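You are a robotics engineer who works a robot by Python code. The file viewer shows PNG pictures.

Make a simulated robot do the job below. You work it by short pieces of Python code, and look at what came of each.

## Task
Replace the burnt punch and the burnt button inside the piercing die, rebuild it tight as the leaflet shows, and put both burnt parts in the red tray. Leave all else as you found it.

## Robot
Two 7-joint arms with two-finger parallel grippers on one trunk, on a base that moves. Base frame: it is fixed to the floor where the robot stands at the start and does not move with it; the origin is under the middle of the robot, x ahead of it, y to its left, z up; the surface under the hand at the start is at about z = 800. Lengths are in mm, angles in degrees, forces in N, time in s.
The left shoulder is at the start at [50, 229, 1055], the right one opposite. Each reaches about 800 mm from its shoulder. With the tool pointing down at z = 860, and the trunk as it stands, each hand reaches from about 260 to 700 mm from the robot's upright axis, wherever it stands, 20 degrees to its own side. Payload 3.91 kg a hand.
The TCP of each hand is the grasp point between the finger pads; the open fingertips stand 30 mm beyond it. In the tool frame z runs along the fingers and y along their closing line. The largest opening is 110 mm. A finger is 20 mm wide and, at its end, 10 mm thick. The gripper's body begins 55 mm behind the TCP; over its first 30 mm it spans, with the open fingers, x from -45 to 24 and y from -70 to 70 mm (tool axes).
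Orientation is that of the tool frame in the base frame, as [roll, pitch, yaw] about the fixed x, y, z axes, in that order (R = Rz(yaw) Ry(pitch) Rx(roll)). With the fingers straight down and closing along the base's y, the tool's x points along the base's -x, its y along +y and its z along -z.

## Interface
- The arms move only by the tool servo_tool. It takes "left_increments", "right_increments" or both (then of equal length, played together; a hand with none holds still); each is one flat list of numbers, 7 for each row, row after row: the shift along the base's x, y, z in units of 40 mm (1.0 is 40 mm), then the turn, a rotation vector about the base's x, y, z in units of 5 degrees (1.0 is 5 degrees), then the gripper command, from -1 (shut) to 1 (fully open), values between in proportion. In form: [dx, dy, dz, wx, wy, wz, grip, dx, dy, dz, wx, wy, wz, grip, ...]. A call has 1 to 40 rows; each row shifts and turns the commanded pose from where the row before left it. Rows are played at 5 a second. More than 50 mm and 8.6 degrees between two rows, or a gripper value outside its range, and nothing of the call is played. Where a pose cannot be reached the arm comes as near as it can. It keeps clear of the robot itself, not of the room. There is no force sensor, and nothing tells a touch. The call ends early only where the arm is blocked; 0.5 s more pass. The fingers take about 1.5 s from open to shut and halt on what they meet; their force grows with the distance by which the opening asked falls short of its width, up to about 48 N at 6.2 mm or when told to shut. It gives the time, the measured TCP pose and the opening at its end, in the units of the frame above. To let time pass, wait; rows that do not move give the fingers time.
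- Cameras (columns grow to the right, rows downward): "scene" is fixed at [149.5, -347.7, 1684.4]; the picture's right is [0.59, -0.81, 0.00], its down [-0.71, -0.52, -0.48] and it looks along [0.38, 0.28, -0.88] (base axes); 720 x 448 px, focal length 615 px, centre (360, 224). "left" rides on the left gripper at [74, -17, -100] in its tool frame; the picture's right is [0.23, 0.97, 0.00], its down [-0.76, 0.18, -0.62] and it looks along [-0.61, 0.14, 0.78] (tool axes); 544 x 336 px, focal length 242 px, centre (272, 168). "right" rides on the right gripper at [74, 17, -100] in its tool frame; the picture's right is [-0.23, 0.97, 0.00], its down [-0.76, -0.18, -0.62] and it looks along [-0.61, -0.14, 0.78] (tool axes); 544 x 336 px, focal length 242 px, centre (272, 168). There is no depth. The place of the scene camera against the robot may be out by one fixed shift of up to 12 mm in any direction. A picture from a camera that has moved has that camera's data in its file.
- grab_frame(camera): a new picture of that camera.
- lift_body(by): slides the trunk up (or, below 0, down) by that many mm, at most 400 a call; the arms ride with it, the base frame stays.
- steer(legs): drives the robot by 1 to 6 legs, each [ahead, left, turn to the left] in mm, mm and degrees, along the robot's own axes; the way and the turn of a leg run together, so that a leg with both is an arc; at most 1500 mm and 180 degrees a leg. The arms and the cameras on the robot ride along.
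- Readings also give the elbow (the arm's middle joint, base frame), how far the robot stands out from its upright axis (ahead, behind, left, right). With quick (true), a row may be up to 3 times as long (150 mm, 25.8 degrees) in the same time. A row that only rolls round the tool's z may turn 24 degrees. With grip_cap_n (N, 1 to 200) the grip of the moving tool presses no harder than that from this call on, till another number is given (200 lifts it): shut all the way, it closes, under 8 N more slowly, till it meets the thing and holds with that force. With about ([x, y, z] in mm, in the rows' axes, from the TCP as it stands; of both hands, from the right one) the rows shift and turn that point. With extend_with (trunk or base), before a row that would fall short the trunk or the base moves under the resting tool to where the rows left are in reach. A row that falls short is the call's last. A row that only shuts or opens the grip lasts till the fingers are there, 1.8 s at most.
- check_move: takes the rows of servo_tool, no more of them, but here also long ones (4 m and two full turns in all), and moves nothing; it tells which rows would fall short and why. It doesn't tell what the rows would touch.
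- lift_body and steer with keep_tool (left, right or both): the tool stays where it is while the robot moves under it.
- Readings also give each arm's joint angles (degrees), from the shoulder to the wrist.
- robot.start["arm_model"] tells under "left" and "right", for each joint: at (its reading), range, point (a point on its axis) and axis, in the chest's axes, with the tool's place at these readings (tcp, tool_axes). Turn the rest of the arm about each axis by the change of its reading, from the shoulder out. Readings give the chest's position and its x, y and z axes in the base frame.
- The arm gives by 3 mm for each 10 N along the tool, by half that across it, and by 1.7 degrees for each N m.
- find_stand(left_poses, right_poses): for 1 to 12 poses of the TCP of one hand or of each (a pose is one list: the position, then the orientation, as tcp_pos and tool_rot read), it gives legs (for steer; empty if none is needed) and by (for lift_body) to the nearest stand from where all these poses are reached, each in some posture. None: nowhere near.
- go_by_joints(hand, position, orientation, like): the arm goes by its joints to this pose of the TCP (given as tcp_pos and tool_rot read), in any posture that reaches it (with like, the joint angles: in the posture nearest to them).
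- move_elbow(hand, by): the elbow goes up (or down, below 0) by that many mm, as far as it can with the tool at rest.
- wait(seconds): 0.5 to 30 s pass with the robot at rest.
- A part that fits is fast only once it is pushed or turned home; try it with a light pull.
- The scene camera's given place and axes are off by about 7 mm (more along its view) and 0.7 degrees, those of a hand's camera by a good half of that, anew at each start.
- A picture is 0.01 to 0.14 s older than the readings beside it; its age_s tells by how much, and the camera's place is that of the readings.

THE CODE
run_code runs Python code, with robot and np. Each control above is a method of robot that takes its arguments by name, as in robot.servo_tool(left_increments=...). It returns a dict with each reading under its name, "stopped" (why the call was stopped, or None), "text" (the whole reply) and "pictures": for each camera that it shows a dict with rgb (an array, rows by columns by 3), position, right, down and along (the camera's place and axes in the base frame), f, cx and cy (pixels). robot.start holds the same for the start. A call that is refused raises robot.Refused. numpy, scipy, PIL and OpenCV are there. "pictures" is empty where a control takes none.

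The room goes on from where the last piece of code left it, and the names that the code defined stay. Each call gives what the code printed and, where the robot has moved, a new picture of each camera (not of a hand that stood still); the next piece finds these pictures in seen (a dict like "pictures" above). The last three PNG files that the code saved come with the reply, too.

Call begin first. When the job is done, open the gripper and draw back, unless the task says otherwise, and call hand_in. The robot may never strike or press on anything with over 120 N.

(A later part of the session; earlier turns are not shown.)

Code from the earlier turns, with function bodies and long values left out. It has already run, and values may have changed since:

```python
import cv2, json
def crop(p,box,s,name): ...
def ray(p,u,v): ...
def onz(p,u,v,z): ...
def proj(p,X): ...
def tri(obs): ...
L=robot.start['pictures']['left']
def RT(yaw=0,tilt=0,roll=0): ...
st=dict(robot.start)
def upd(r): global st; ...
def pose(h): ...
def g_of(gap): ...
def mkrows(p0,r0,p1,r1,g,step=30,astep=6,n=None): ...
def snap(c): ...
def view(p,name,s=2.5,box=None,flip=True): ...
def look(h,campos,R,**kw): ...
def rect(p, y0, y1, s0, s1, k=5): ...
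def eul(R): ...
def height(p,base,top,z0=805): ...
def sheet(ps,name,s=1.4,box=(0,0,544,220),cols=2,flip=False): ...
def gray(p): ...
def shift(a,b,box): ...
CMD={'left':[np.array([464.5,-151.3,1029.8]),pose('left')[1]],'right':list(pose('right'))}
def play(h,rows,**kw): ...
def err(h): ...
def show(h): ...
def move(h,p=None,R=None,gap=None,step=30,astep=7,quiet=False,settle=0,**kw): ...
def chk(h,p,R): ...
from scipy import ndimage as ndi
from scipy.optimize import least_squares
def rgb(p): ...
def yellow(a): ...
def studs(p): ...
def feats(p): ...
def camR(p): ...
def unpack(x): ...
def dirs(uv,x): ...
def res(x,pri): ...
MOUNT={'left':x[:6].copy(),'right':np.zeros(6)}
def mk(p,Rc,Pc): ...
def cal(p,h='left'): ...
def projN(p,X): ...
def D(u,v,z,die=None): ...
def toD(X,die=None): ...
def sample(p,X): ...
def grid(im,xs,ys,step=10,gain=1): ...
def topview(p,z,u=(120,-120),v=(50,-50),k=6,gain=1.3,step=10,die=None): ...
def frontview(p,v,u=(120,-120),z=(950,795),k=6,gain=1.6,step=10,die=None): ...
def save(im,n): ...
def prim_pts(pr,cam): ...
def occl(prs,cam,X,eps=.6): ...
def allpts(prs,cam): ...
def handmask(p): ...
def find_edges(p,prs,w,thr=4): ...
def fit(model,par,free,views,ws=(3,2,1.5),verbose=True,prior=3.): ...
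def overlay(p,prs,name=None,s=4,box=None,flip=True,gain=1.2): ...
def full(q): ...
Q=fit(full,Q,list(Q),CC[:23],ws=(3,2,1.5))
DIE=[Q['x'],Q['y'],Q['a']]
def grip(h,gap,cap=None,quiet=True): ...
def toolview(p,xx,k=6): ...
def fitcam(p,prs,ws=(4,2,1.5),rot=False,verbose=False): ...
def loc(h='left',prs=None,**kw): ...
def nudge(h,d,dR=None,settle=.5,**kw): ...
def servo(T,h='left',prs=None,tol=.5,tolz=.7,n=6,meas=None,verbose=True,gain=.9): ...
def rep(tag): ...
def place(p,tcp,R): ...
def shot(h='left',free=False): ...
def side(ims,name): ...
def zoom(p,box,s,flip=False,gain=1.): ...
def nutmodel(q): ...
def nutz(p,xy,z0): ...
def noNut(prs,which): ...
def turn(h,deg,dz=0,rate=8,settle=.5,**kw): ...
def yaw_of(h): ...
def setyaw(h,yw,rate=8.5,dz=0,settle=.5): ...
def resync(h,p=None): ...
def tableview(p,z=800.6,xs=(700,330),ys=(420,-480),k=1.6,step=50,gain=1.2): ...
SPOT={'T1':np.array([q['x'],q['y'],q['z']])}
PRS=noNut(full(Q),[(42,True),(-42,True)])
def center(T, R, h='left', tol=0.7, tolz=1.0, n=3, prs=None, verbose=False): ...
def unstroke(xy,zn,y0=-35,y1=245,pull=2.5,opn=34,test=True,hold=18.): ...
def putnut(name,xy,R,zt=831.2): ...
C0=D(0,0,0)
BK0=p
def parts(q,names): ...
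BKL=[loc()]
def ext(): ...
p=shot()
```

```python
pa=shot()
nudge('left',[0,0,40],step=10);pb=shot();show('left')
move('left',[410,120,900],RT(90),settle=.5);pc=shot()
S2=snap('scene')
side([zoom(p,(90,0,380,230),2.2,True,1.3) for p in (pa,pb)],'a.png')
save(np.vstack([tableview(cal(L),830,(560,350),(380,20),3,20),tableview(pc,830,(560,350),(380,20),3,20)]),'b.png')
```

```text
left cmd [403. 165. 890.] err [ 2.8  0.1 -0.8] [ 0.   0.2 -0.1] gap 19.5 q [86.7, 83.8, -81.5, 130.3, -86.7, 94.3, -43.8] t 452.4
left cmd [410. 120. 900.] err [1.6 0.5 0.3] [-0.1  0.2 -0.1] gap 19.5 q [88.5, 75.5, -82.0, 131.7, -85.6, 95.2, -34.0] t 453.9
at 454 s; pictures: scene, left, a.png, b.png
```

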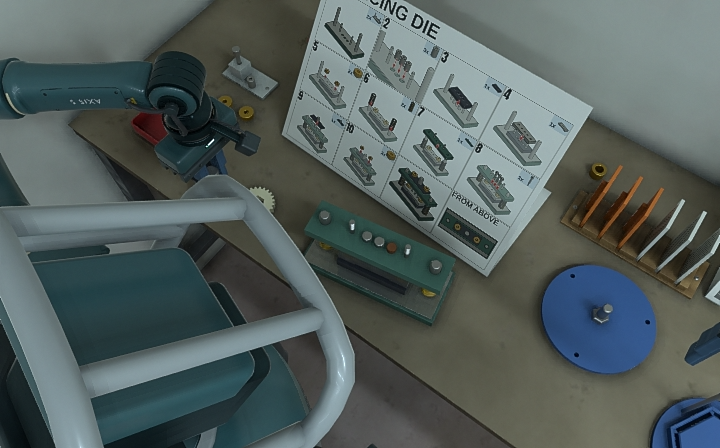

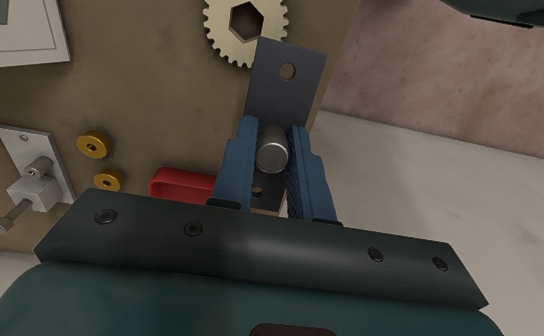

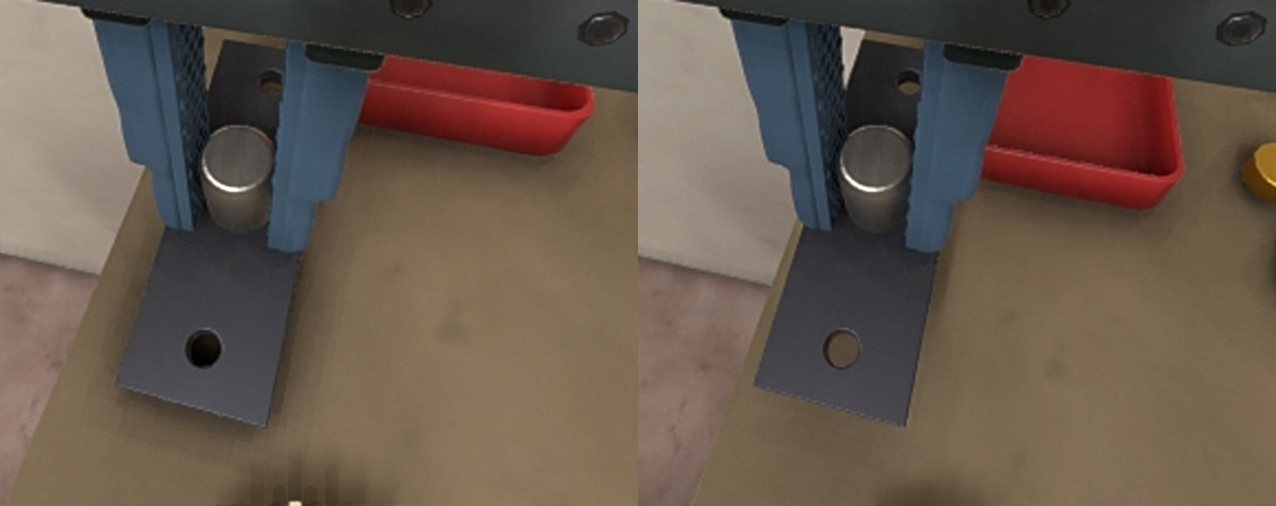

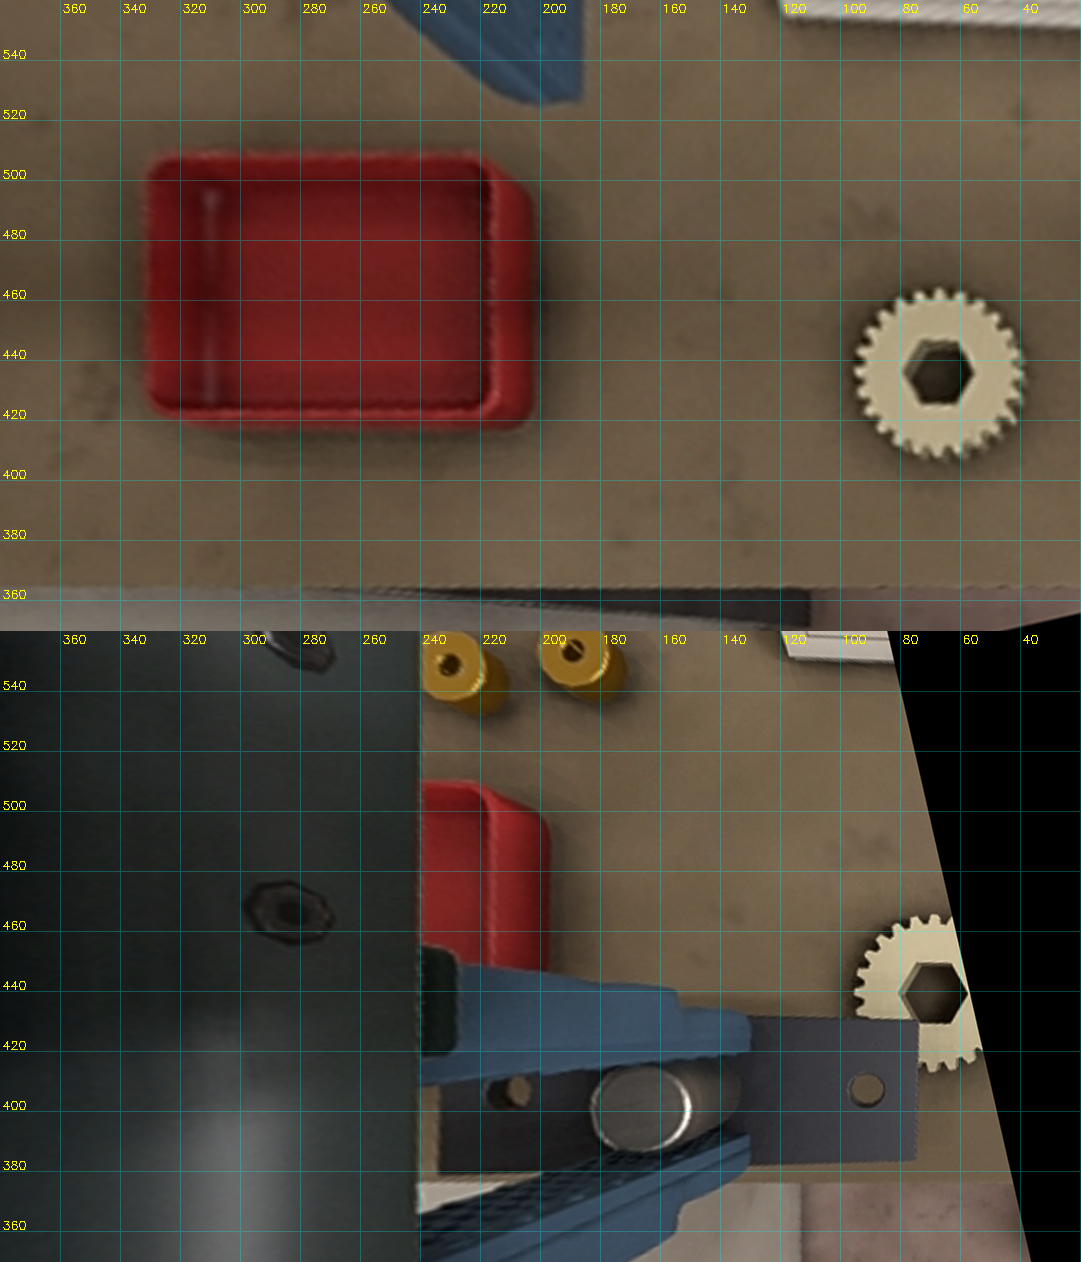

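```python
def resync_avg(h,n=3,amp=4):
    es=[]
    for i in range(n):
        nudge(h,[0,0,amp if i%2==0 else -amp],settle=.5);p=shot(h);es.append(p['tcp']-CMD[h][0])
    CMD[h][0]=CMD[h][0]+np.mean(es,0);print('resync',np.mean(es,0),np.std(es,0))
resync_avg('left',2)
move('left',[399,153,890],RT(90),settle=.5)
move('left',[399,153,858],RT(90),step=8,settle=.5);ims=[shot()]
for z in (850,845,842.5):
    move('left',[399,153,z],step=2,settle=.5);ims.append(shot())
side([zoom(p,(210,0,360,215),2.5,True,1.3) for p in ims],'a.png')
```

```text
resync [2.59 0.02 0.61] [0.21 0.21 0.4 ]
left cmd [399. 153. 890.] err [-0.1 -1.2  1.5] [ 0.   0.2 -0.1] gap 19.5 q [86.9, 83.0, -81.0, 132.5, -86.0, 94.8, -40.6] t 457.3
left cmd [399. 153. 858.] err [-0.2  1.5  0.3] [ 0.   0.2 -0.1] gap 19.5 q [82.5, 83.3, -83.7, 132.7, -91.2, 89.9, -41.0] t 458.9
left cmd [399. 153. 850.] err [-0.3  0.1  1.4] [-0.3  0.2 -0. ] gap 19.5 q [81.5, 83.4, -84.3, 132.8, -92.3, 88.5, -41.0] t 460.6
left cmd [399. 153. 845.] err [0.  1.3 3.6] [-0.5  0.   0. ] gap 19.3 q [81.0, 83.6, -84.5, 132.7, -92.7, 87.8, -41.3] t 462.1
left cmd [399.  153.  842.5] err [-0.6  1.8  2.7] [-0.5  0.1  0.1] gap 19.4 q [80.7, 83.6, -84.7, 132.7, -93.1, 87.5, -41.2] t 463.1
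at 463 s; pictures: scene, left, a.png
```

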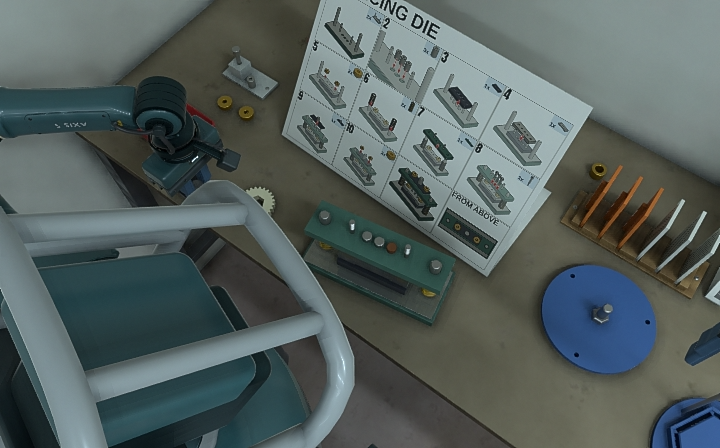

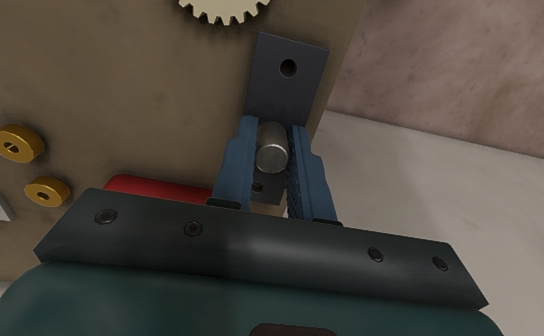

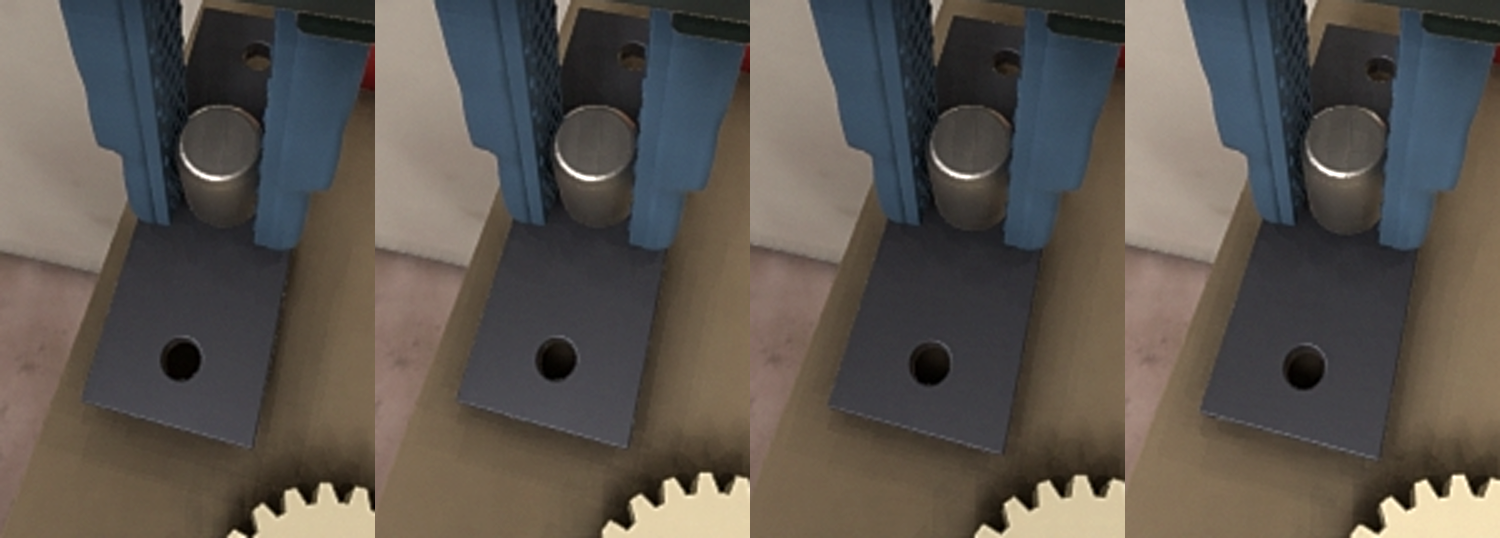

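```python
nudge('left',[0,0,-1.5],step=2)
play('left',[[0,0,0,0,0,0,g_of(g)] for g in (14,16,18,20,22,24)]);upd(robot.wait(seconds=.5));pa=shot()
grip('left',34);pb=shot()
nudge('left',[0,0,60],step=15);pc=shot();resync('left',pc)
def backmodel(q):
    fr=(q['x'],q['y'],q['a']);z=q['z']
    return [('box',fr,(-55.3,55.3,-20,20,z,z+8),'t'),('cyl',fr,(0,0,10.1,z+8,z+37),'s'),('cyl',fr,(42,0,4.5,z+7.9,z+8),'th'),('cyl',fr,(-42,0,4.5,z+7.9,z+8),'th')]
q=fit(backmodel,dict(x=399,y=154,a=0,z=800.6),['x','y','a'],[pb,pc],ws=(5,3,1.5));SPOT['back']=q
side([zoom(pa,(210,0,360,215),4,True,1.3),overlay(pc,backmodel(q),box=(210,0,360,215))],'a.png')
```

```text
{'x': 397.5, 'y': 152.55, 'a': 0.5} n 230 med 0.53
at 469 s; pictures: scene, left, a.png
```

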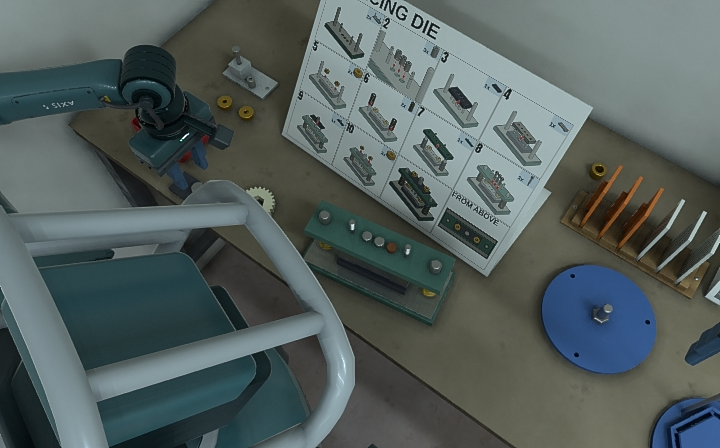

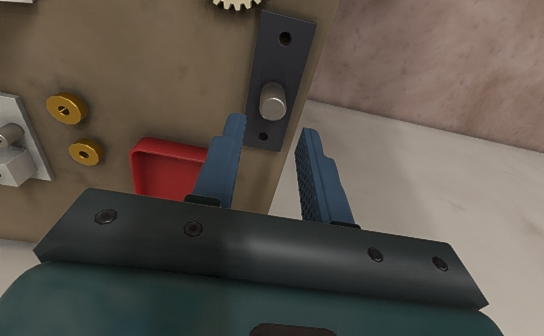

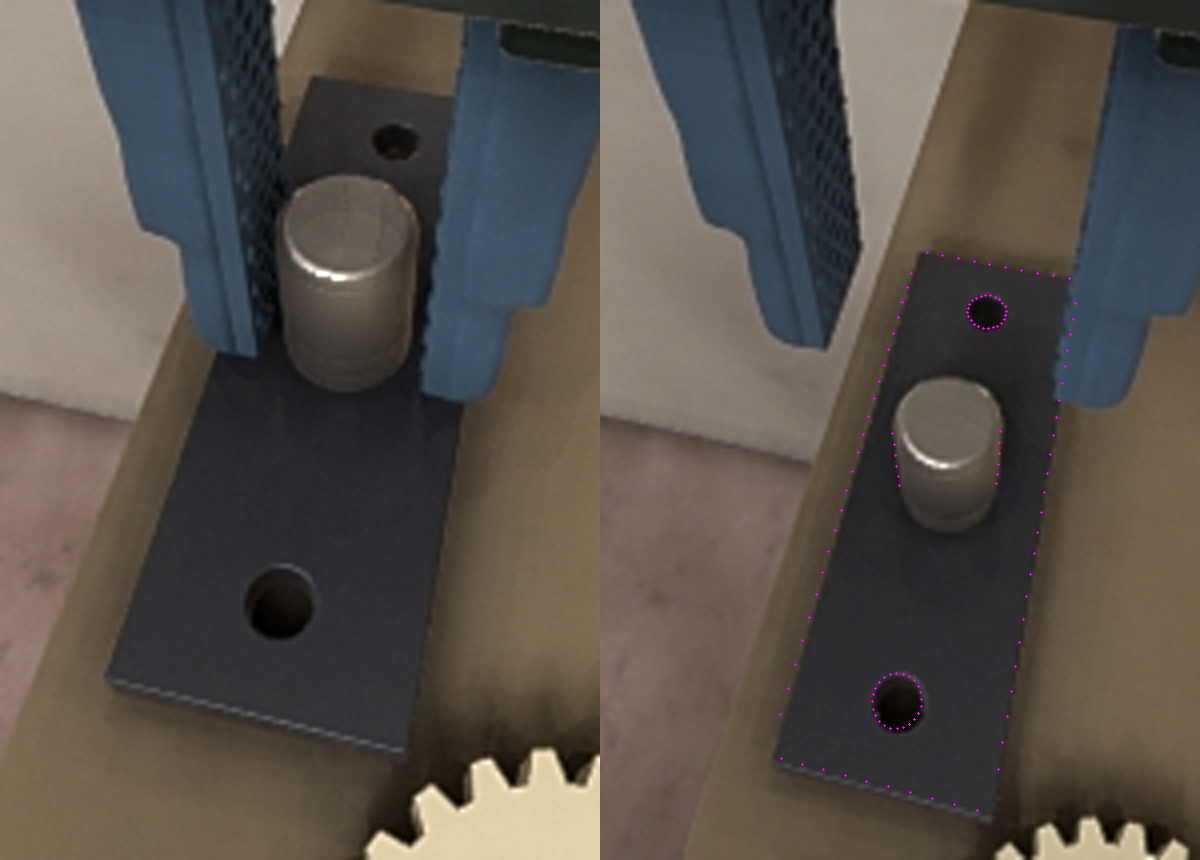

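```python
PRS=parts(Q,['base','dieplate','stripper','shoe'])
move('left',[440,60,1000],RT(90),quiet=True)
PH=[]
for pp,R in [(D(-19,0,985),RT(100)),(D(-19,0,970),RT(55)),(D(-19,0,970),RT(10))]:
    move('left',pp,R,settle=.5,quiet=True);PH.append(loc());print(PH[-1]['tcp']-pp,PH[-1]['nfit'])
def heads(q):
    fr=tuple(DIE);P=[('box',fr,(-105,105,-27,27,880,896),'')]
    for i in range(3): P+=[('cyl',fr,(q['u%d'%i],q['v%d'%i],q['r'],896,q['z']),'ts')]
    for s in (1,-1): P+=[('cyl',fr,(s*42+q['su'],q['sv'],q['sr'],897,924),'s'),('cyl',fr,(s*42+q['su'],q['sv'],q['tr'],925,q['sz']),'t')]
    return P
qh=dict(u0=19,v0=0,u1=0,v1=0,u2=-19,v2=0,r=6.5,z=904,su=0,sv=0,sr=3.7,tr=2.7,sz=927.5)
qh=fit(heads,qh,list(qh),PH)
side([overlay(p,heads(qh),s=6) for p in PH[:2]],'a.png');overlay(PH[2],heads(qh),'b.png',s=7)
```

```text
[-0.78 -0.72  1.92] (106, 0.19)
[ 4.15 -1.04 -1.07] (171, 0.33)
[ 0.75 -0.87  0.2 ] (297, 0.23)
{'u0': 19.01, 'v0': 0.23, 'u1': 0.1, 'v1': 0.26, 'u2': -19.34, 'v2': 0.28, 'r': 6.85, 'z': 904.29, 'su': 0.01, 'sv': 0.38, 'sr': 3.78, 'tr': 3.88, 'sz': 926.57} n 428 med 0.28
at 477 s; pictures: scene, left, a.png, b.png
```

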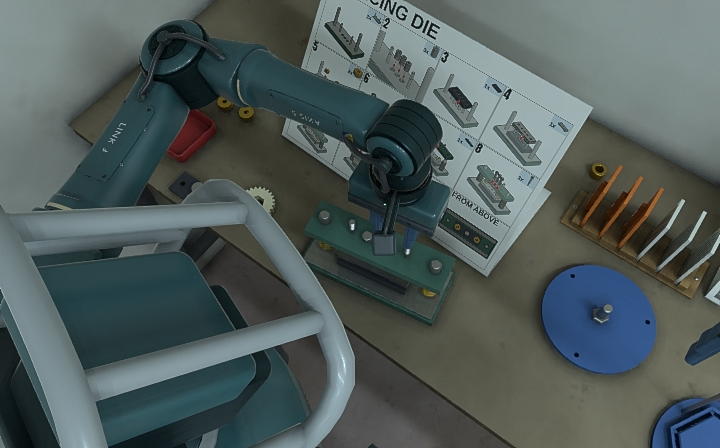

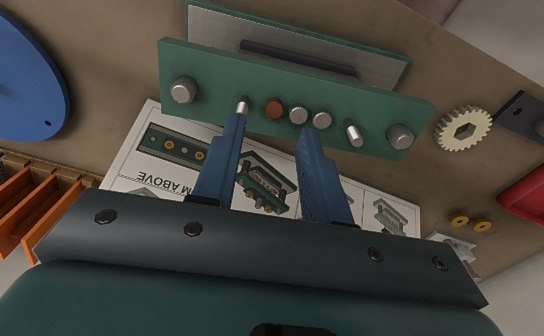

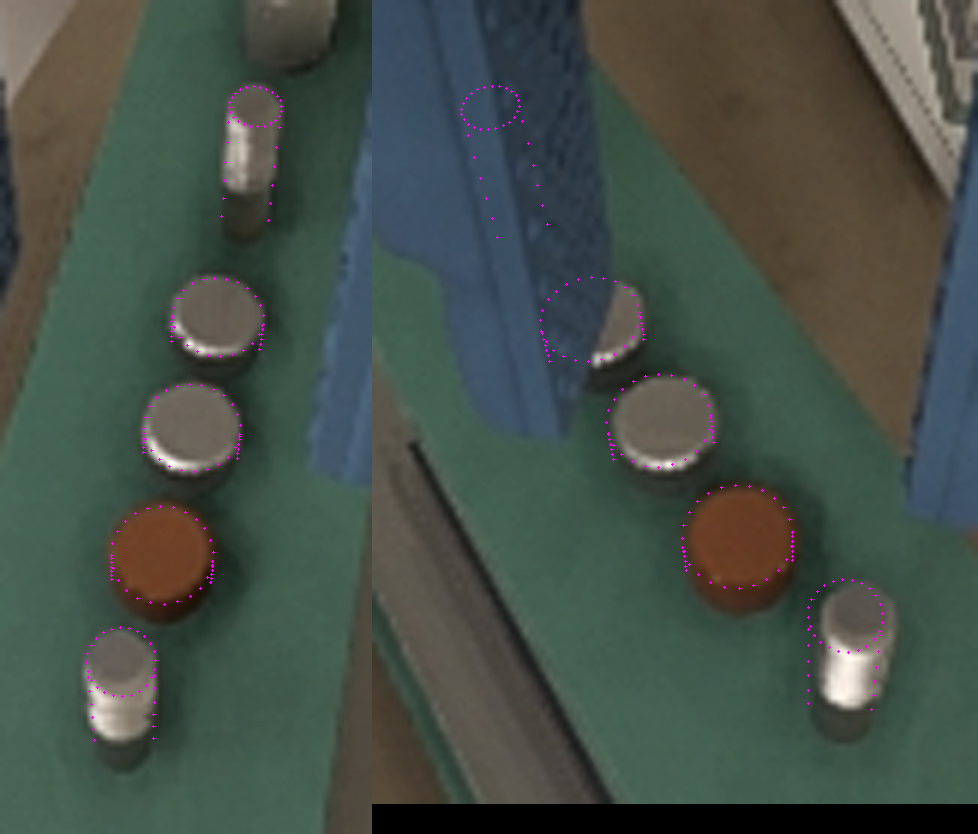

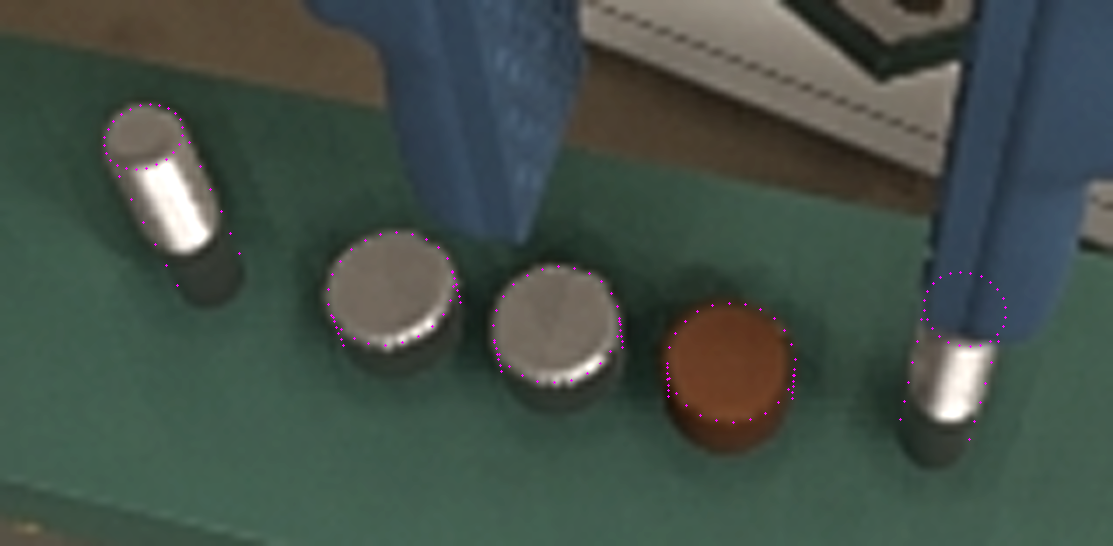

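```python
_parts=parts
def parts(q,names):
    P=_parts(q,names);fr=(q['x'],q['y'],q['a'])
    if 'shoe' in names:
        zb=q['z3'] if 'backing' in names else 897
        for s,k in((1,'L'),(-1,'R')):
            if 'tnut'+k not in names: P+=[('cyl',fr,(s*42,0,3.8,zb,925),'s')]
        for i,u in enumerate((19,0,-19)):
            if 'p%d'%i in names: P+=[('cyl',fr,(u,0,6.8,896,904.2),'t')]
    return P
PRS=parts(Q,['base','dieplate','stripper','shoe','p0','p1','p2'])
_fitcam=fitcam
def score(p,prs):
    ok,o,n=find_edges(p,prs,1.5);X=allpts(prs,p['position'])[0];e=((projN(p,X)-o)*n).sum(1)[ok];return np.exp(-.5*(e/.5)**2).sum()
def fitcam(p,prs,ws=None,**kw):
    c=[_fitcam(p,prs,ws=w,**kw) for w in ([ws] if ws else [(2,1.5,1.5),(4,2,1.5)])]
    return max(c,key=lambda q:score(q,prs)-3*np.linalg.norm(q['tcp']-p['tcp']))
move('left',[470,-60,1010],RT(40),quiet=True);move('left',[490,130,1000],RT(60),settle=.5)
resync('right')
RV=[]
for pp,R in [([465,-330,1040],RT(-30)),(D(0,0,1010),RT(-20)),(D(0,0,985),RT(-50)),(D(0,0,985),RT(-80)),(D(20,0,1000),RT(-80,-15)),(D(0,0,985),RT(-120)),(D(0,0,985),RT(-165)),(D(0,-20,1000),RT(-80,0,-15)),(D(0,0,1030),RT(-80))]:
    move('right',pp,R,settle=.5,quiet=True);RV.append(shot('right'));print(err('right'),st['right_joint angles'])
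RV=RV[1:]
ov=[overlay(p,PRS,s=1,box=(100,0,440,230),flip=False) for p in RV]
save(cv2.resize(np.vstack([np.hstack(ov[:4]),np.hstack(ov[4:])]),None,fx=1.2,fy=1.2),'a.png')
```

```text
left cmd [ 490.  130. 1000.] err [ 0.2  0.3 -0.5] [-0.24 -0.21 -0.4 ] gap 34.0 q [103.8, 63.1, -81.7, 109.1, -76.9, 107.0, -72.1] t 481.3
(array([1. , 0.9, 1.3]), array([ 0.12, -0.19, -0.1 ])) [138.5, 40.8, -115.0, 110.8, -54.1, 87.1, -88.6]
(array([-0.31,  1.97, -0.1 ]), array([-0.13, -0.06, -0.  ])) [130.1, 10.3, -108.5, 96.7, -51.2, 78.1, -84.0]
(array([ 2.99,  0.97, -1.1 ]), array([-0.08, -0.06, -0.1 ])) [132.6, 8.2, -115.1, 98.5, -48.4, 71.4, -56.1]
(array([ 1.09, -0.23, -0.6 ]), array([-0.1 , -0.02, -0.1 ])) [137.3, 5.9, -120.3, 98.6, -42.5, 67.6, -30.2]
(array([ 1.04, -0.42, -0.8 ]), array([ 0.18,  0.13, -0.17])) [134.4, 13.3, -116.6, 101.5, -39.9, 59.0, -32.3]
(array([ 0.39, -0.23,  0.2 ]), array([-0.14, -0.04,  0.2 ])) [144.0, 1.4, -127.9, 98.9, -32.8, 62.3, 2.5]
(array([ 1.29,  0.57, -0.3 ]), array([ 0., -0., -0.])) [145.5, 0.2, -129.6, 98.7, -30.0, 61.4, 45.5]
(array([1.29, 0.53, 0.2 ]), array([ 0.1 ,  0.02, -0.  ])) [126.6, 8.5, -110.1, 91.2, -39.9, 85.1, -29.4]
(array([0.19, 0.37, 1.3 ]), array([-0. ,  0. , -0.1])) [133.3, 10.1, -109.1, 94.7, -47.7, 79.7, -26.4]
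at 501 s; pictures: scene, right, left, a.png
```

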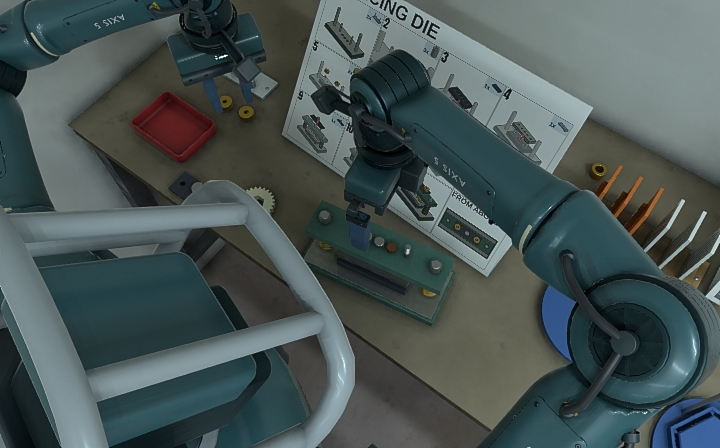

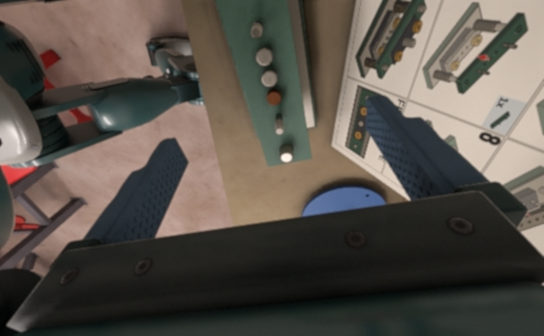

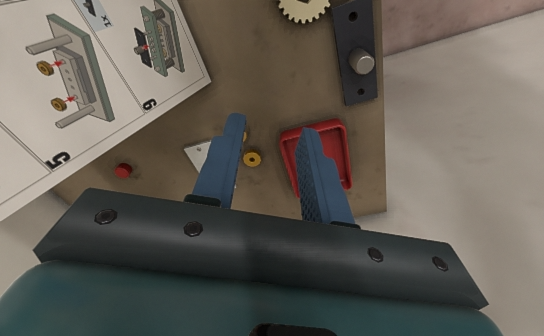

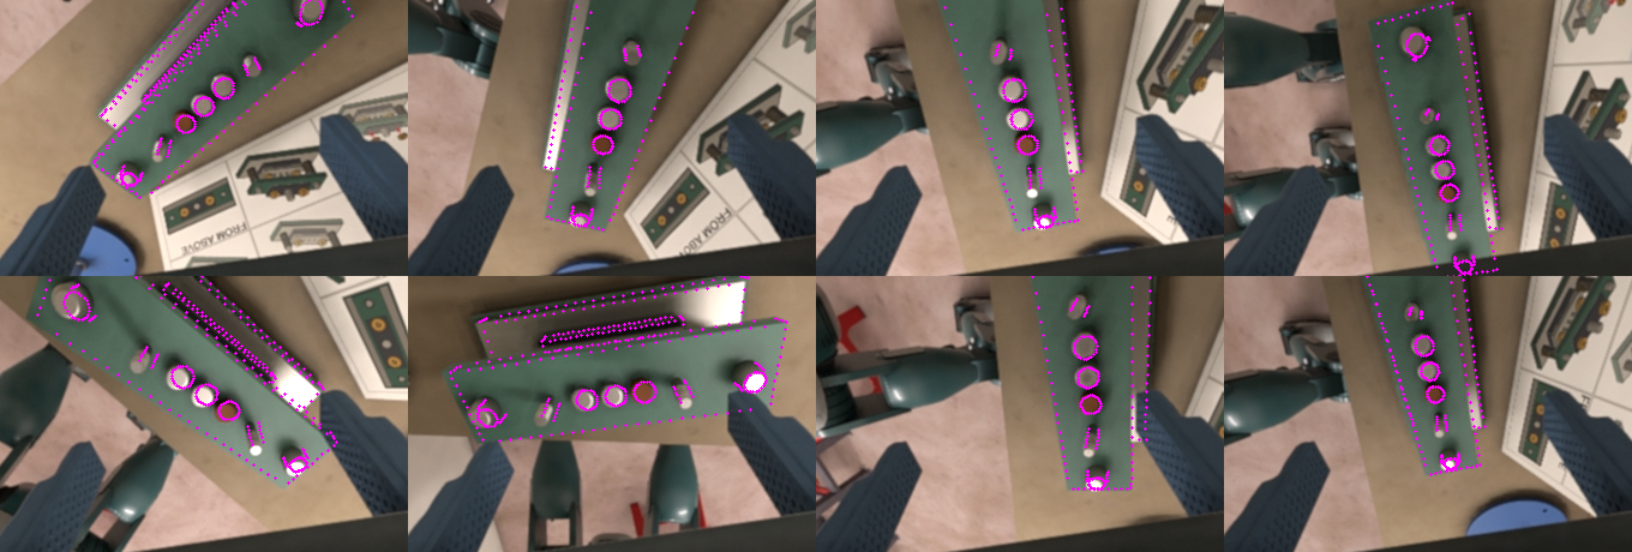

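```python
def handmask(p):
    if p.get('hand') not in('left','right'): return np.ones((336,544),bool)
    m=np.ones((336,544),np.uint8);poly=np.int32([(0,225),(40,178),(90,184),(440,235),(544,300),(544,336),(0,336)])
    if p['hand']=='right': poly=np.int32([(544,230),(504,180),(480,188),(100,235),(0,300),(0,336),(544,336)])
    cv2.fillPoly(m,[poly],0)
    a=rgb(p).astype(int);bl=(a[...,2]>a[...,0]*1.25+4)&(a[...,2]>a[...,1]*1.08)
    bl=ndi.binary_dilation(ndi.binary_closing(ndi.binary_opening(bl),iterations=2),iterations=3)
    return (m>0)&~bl
for p in RV: p['_m']=handmask(p)
xr=np.zeros(6+3*len(RV))
def rviews(x):
    MOUNT['right']=x[:6].copy();return [place(p,p['tcp']+x[6+3*i:9+3*i],p['R']) for i,p in enumerate(RV)]
for w in (5,3,2,1.5):
    vs=rviews(xr);E=[]
    for v in vs:
        ok,o,n=find_edges(v,PRS,w,3);E.append((allpts(PRS,v['position'])[0][ok],o[ok],n[ok]))
    def f(x):
        e=np.concatenate([((projN(v,X)-o)*n).sum(1) for v,(X,o,n) in zip(rviews(x),E)])
        s=.5 if w<3 else 1.
        return np.r_[np.sign(e)*np.sqrt(np.log1p((e/s)**2))*.5,x[6:]/.5,x[:3]/4,x[3:6]/.4]
    so=least_squares(f,xr);xr=so.x;print(xr[:6],xr[6:].std())
vs=rviews(xr)
side([overlay(v,PRS,s=3.5,box=(200,0,350,215)) for v in (vs[2],vs[3],vs[6])],'a.png');overlay(vs[5],PRS,'b.png')
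```

```text
[ 1.82 -0.98  5.    0.07  0.2  -0.26] 0.39480513104627585
[ 1.92 -1.49  5.44 -0.04  0.22 -0.28] 0.43162555348782067
[ 1.74 -1.4   5.51 -0.01  0.26 -0.25] 0.49536737337323966
[ 1.68 -1.06  5.54  0.08  0.27 -0.24] 0.5047005145442925
at 501 s; pictures: a.png, b.png
```

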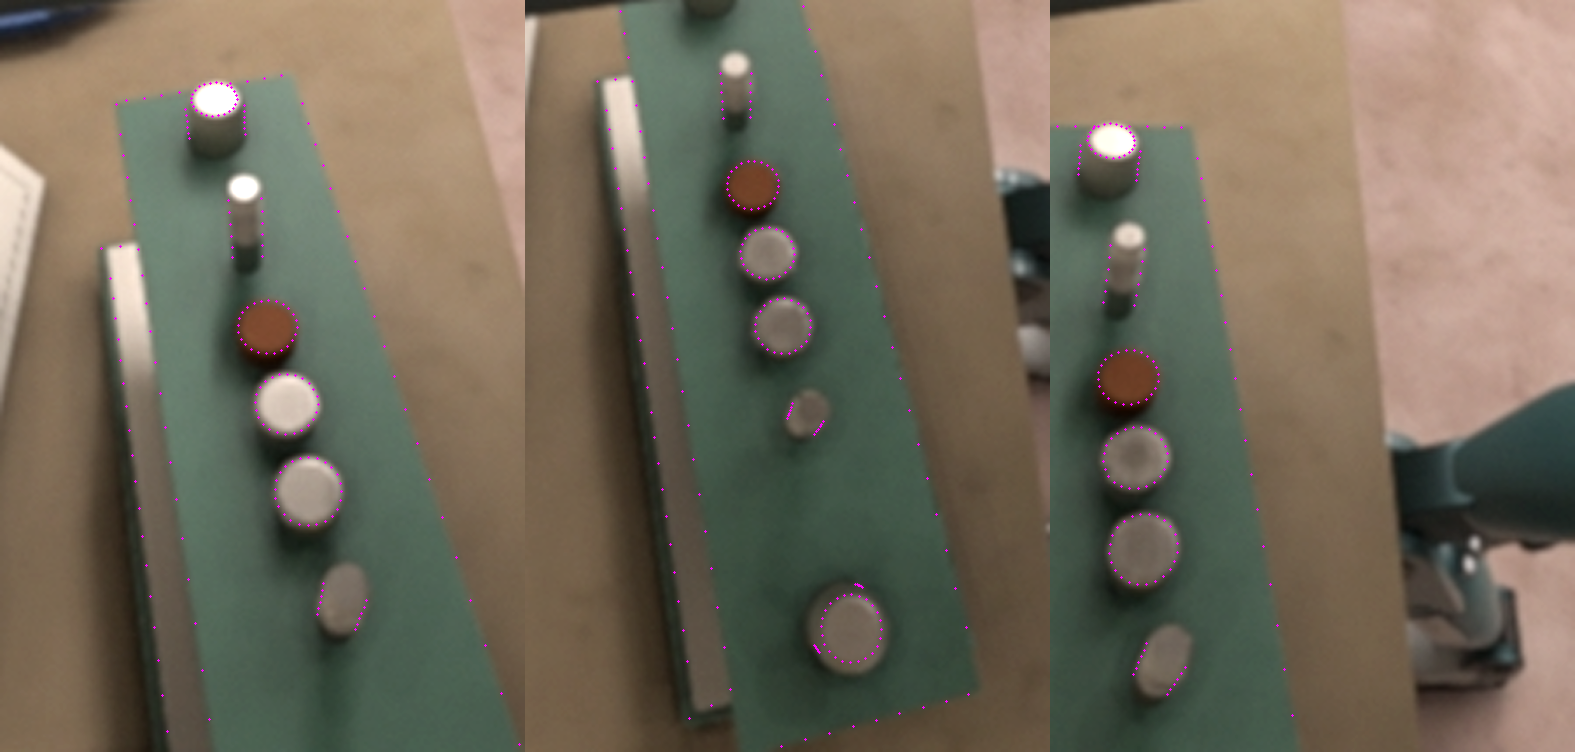

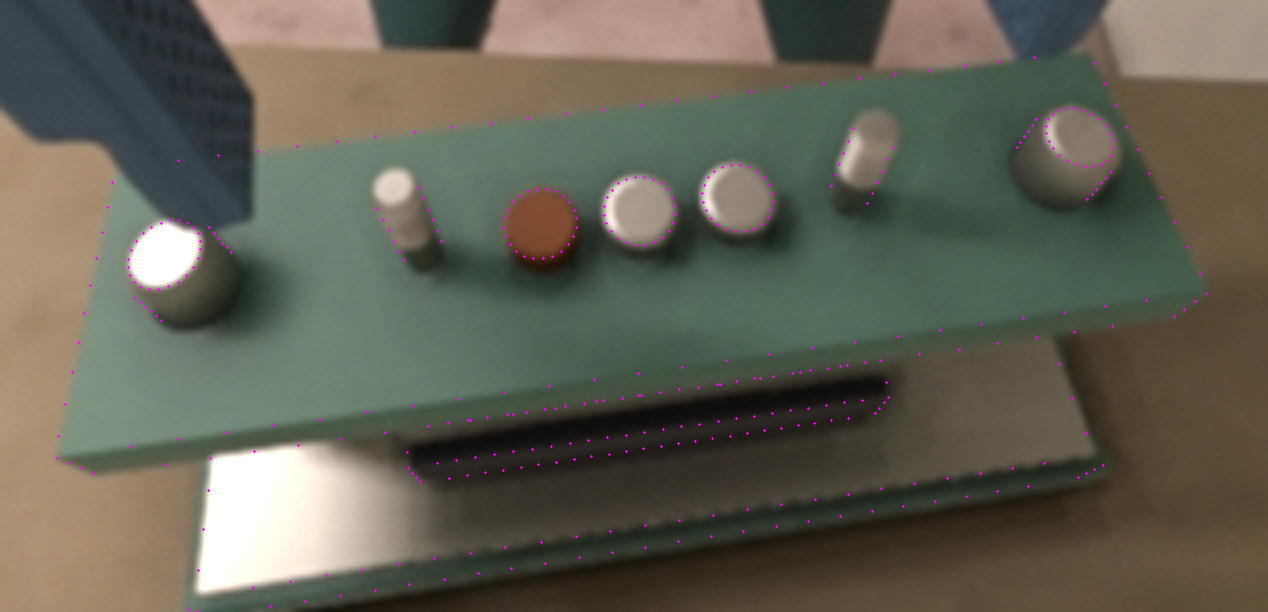

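```python
CMD['right'][0]=CMD['right'][0]+np.array([1,.3,0])
grip('right',74)
move('right',D(0,0,950),RT(-80.05),settle=.5)
p=center(D(0,0,950),RT(-80.05),'right',verbose=True)
nudge('right',[0,0,-44],step=10)
p=center(D(0,0,906),RT(-80.05),'right',tol=.5,n=4,verbose=True)
overlay(p,PRS,'a.png')
```

```text
right cmd [ 463.61 -150.37  950.  ] err [ 0.59 -0.23  0.9 ] [-0.    0.   -0.05] gap 74.0 q [127.7, 8.8, -114.8, 101.0, -54.3, 69.0, -22.6] t 503.8
  e [-0.25  1.17 -0.32] [-0.07  0.04 -0.05] (168, 0.33)
  e [-0.14  1.08 -0.27] [-0.07  0.04  0.04] (167, 0.27)
  e [-0.06 -0.7  -0.12] [-0.03  0.04  0.02] (164, 0.29)
  e [ 0.61 -0.11 -0.28] [-0.01  0.    0.05] (167, 0.28)
  e [1.31 0.15 0.15] [-0.03  0.04  0.05] (127, 0.18)
  e [-0.31 -0.19 -0.37] [-0.03  0.11  0.05] (133, 0.22)
at 510 s; pictures: scene, right, a.png
```

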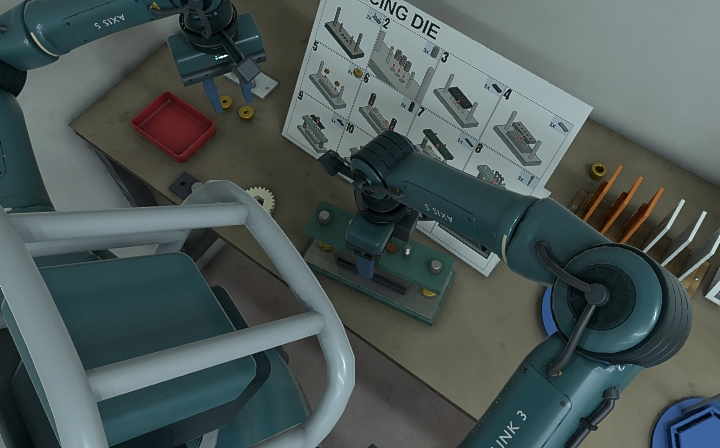

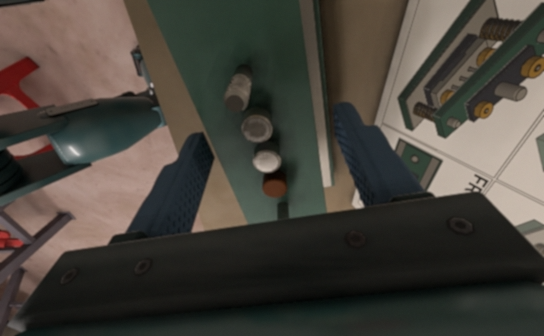

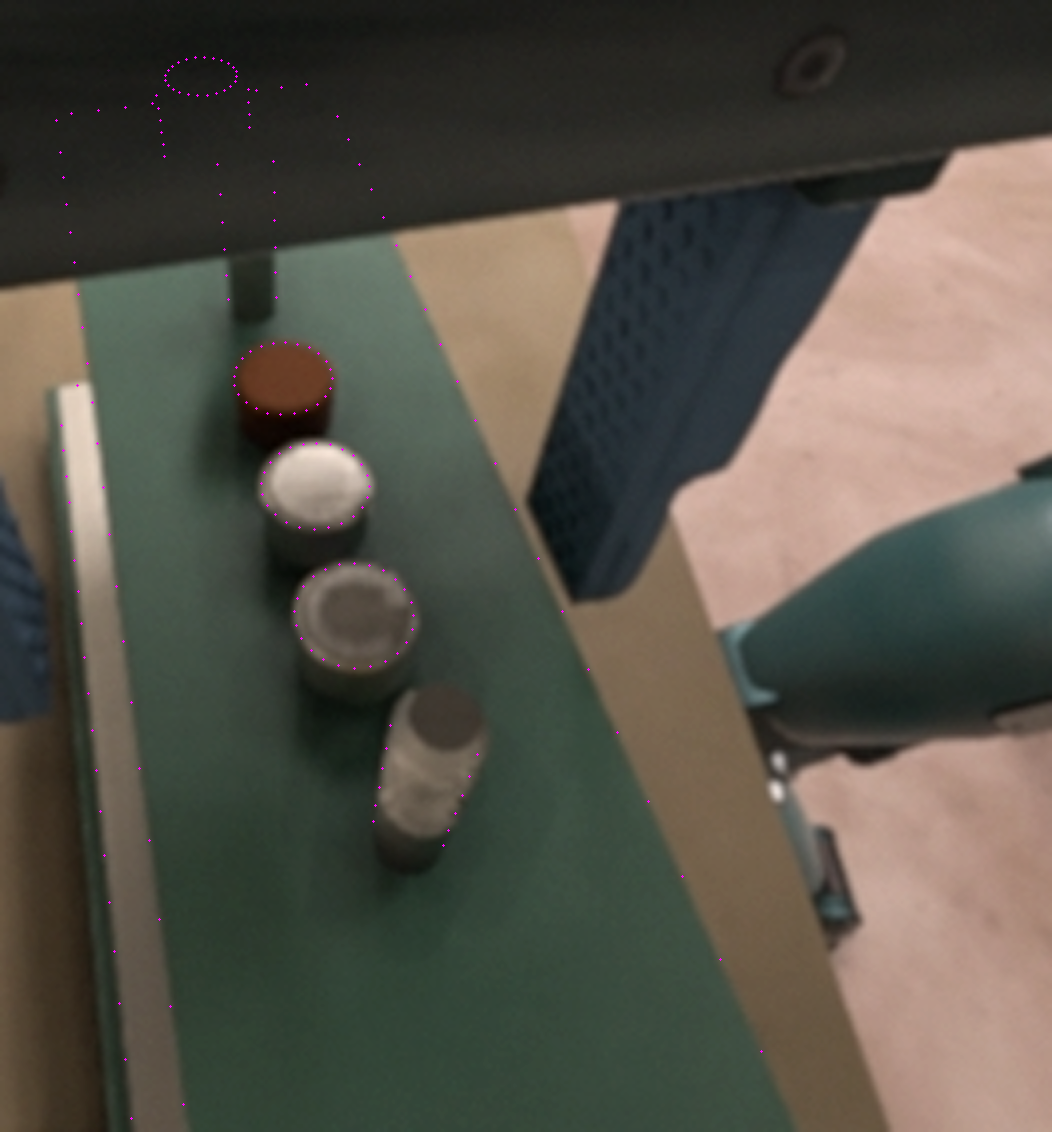

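```python
OBS=([378,-15,925],RT(-20,25))
move('left',[420,60,1000],RT(10,10),quiet=True);ext()
r=chk('left',*OBS)
if 'every row' in r['text']:
    grip('left',110);move('left',*OBS,settle=.5);ext()
    p=loc(verbose=True);overlay(p,PRS,'a.png')
```

```text
left extent y 383.6 elbow [290.3, 327.9, 1105.4]
left hand would fall short: row 3, 4, 5 (row 3: joint 4 at its end (1 is at the shoulder); short by 9.0 mm and 3.0 degrees; the last pose is in reach with the trunk moved by -100.0 mm; with extend_with the robot looks for a place from which the rows are in reach)
at 512 s; pictures: scene, left
```

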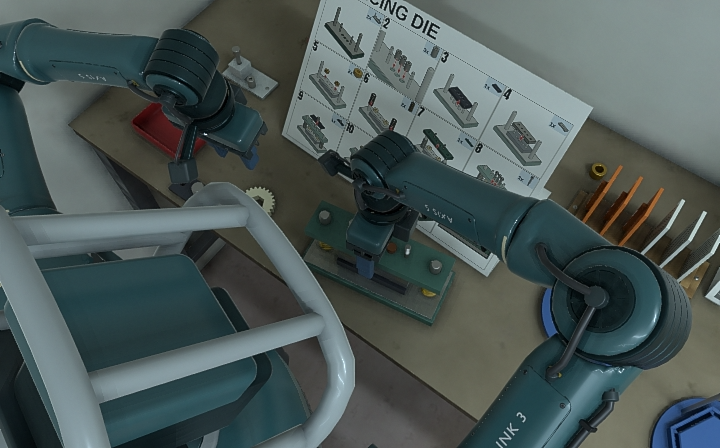

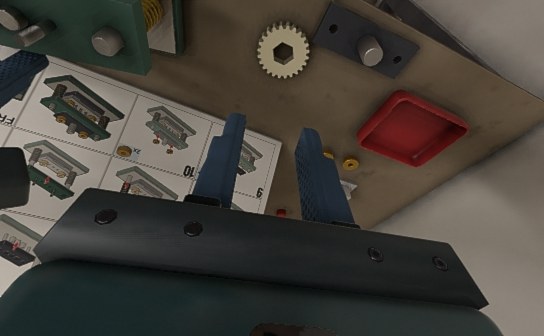

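```python
dummy=shot()
def virt(tcp,R,h='left'): return place(dict(dummy,hand=h),np.array(tcp,float),R)
for tcp,R in [([420,20,900],RT(0,5,-25)),([415,10,900],RT(-10,10,-30)),([420,5,900],RT(-15,12,-30))]:
    v=virt(tcp,R);print(v['position'],projN(v,D(np.array([85,85,-85,0,0]),0,np.array([912,820,912,850,940]))).round().tolist());chk('left',tcp,R)
OBS=([420,5,905],RT(-15,12,-30))
```

```text
[334.49  47.94 992.99] [[139.0, 151.0], [221.0, 101.0], [-1.0, 98.0], [128.0, 94.0], [15.0, 138.0]]
every row is in reach
[329.96  62.11 982.41] [[173.0, 173.0], [248.0, 117.0], [74.0, 139.0], [168.0, 122.0], [82.0, 171.0]]
every row is in reach
[337.1   65.06 979.12] [[183.0, 177.0], [256.0, 117.0], [91.0, 152.0], [178.0, 128.0], [98.0, 181.0]]
every row is in reach
at 512 s; pictures: scene
```

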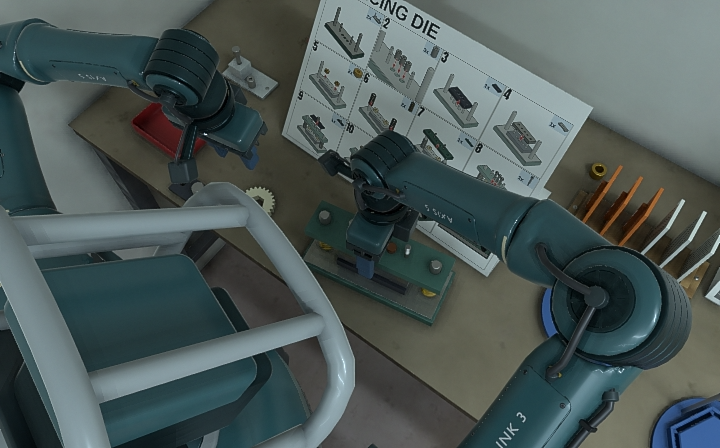

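```python
OBS=([415,12,905],RT(-10,15,-30))
grip('left',0)
move('left',[415,30,950],OBS[1],quiet=True);ext()
move('left',*OBS,settle=.5);ext()
SH={'obs':[],'r':[]}
def both():
    a=shot('left');b=shot('right');SH['obs'].append(a);SH['r'].append(b);return a,b
print(grip('right',0));upd(robot.wait(seconds=.5))
a,b=both();print(b['tcp']-C0,err('right'))
SHG=fitcam(b,PRS);print(SHG['tcp']-C0)
p=fitcam(a,PRS,verbose=True);overlay(p,PRS,'a.png',s=5,box=(30,50,300,215))
```

```text
left extent y 423.6 elbow [207.1, 363.6, 1053.4]
left cmd [415.  12. 905.] err [-0.5 -2.3 -0.5] [-0.05 -0.3   0.1 ] gap 0.2 q [82.1, 77.0, -79.9, 137.0, -79.5, 61.1, -136.8] t 515.6
left extent y 421.2 elbow [221.1, 354.4, 1046.2]
53.9
[ -0.29  -0.56 906.14] (array([ 0.28, -0.81, -0.57]), array([-0.17,  0.29, -0.  ]))
[ -0.85  -0.08 906.3 ]
fitcam [ 3.49 -0.83 -1.64 -0.01 -0.01 -0.41] (355, 0.4)
fitcam [ 3.51 -0.87 -1.66 -0.01 -0.01 -0.41] (356, 0.41)
at 517 s; pictures: scene, right, left, a.png
```

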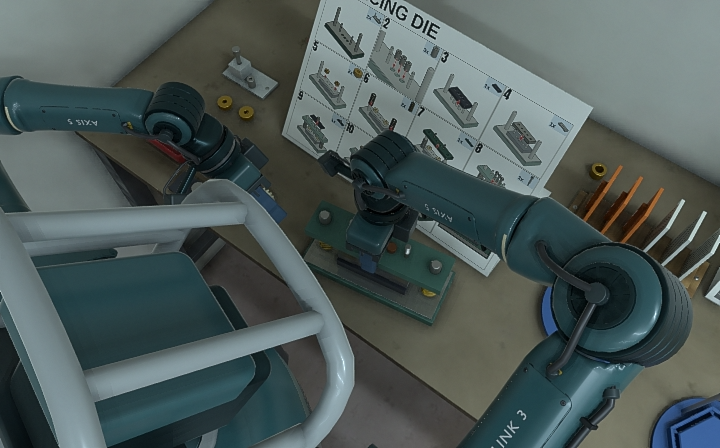

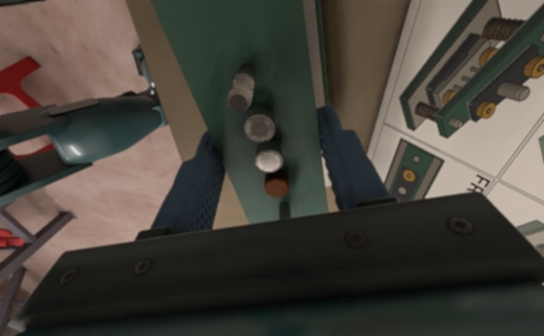

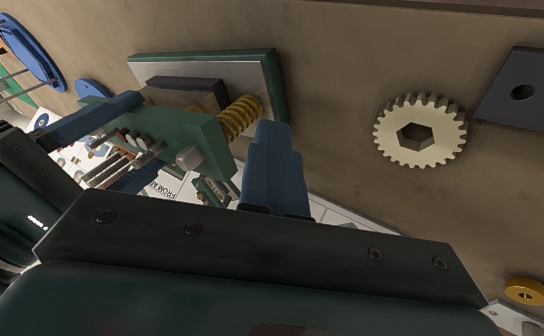

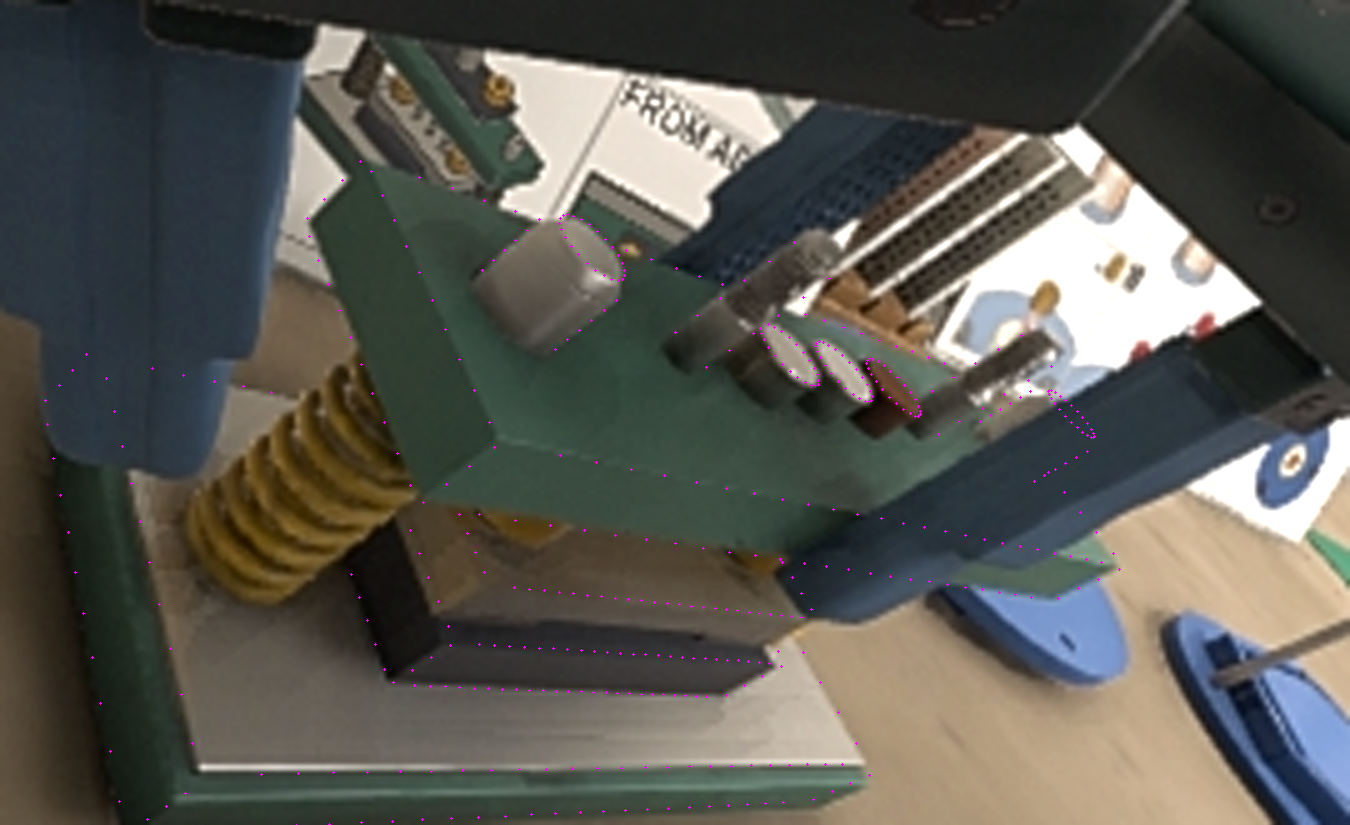

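```python
for dz in (5,8,10,12):
    nudge('right',[0,0,dz],step=1.5);a,b=both();print(b['tcp']-C0,err('right'),st['right_finger_gap'])
    if abs(err('right')[0][2])>8: break
save(np.vstack([np.hstack([zoom(p,(30,50,300,215),3,True,1.3) for p in SH['obs'][i:i+2]]) for i in (1,3)]),'a.png')
```

```text
[ -0.28  -0.58 906.21] (array([ 0.28, -0.81, -5.47]), array([-0.18,  0.39, -0.  ])) 53.9
[ -0.42   0.87 913.37] (array([ 0.08,  0.49, -6.07]), array([-0.12,  0.61, -0.  ])) 53.9
[  0.09   1.27 922.18] (array([ 0.48,  1.49, -7.47]), array([-0.12,  0.61, -0.  ])) 53.9
[  0.     0.3  934.44] (array([-0.12, -0.01, -7.07]), array([-0.12,  0.61, -0.  ])) 53.9
at 525 s; pictures: scene, right, a.png
```

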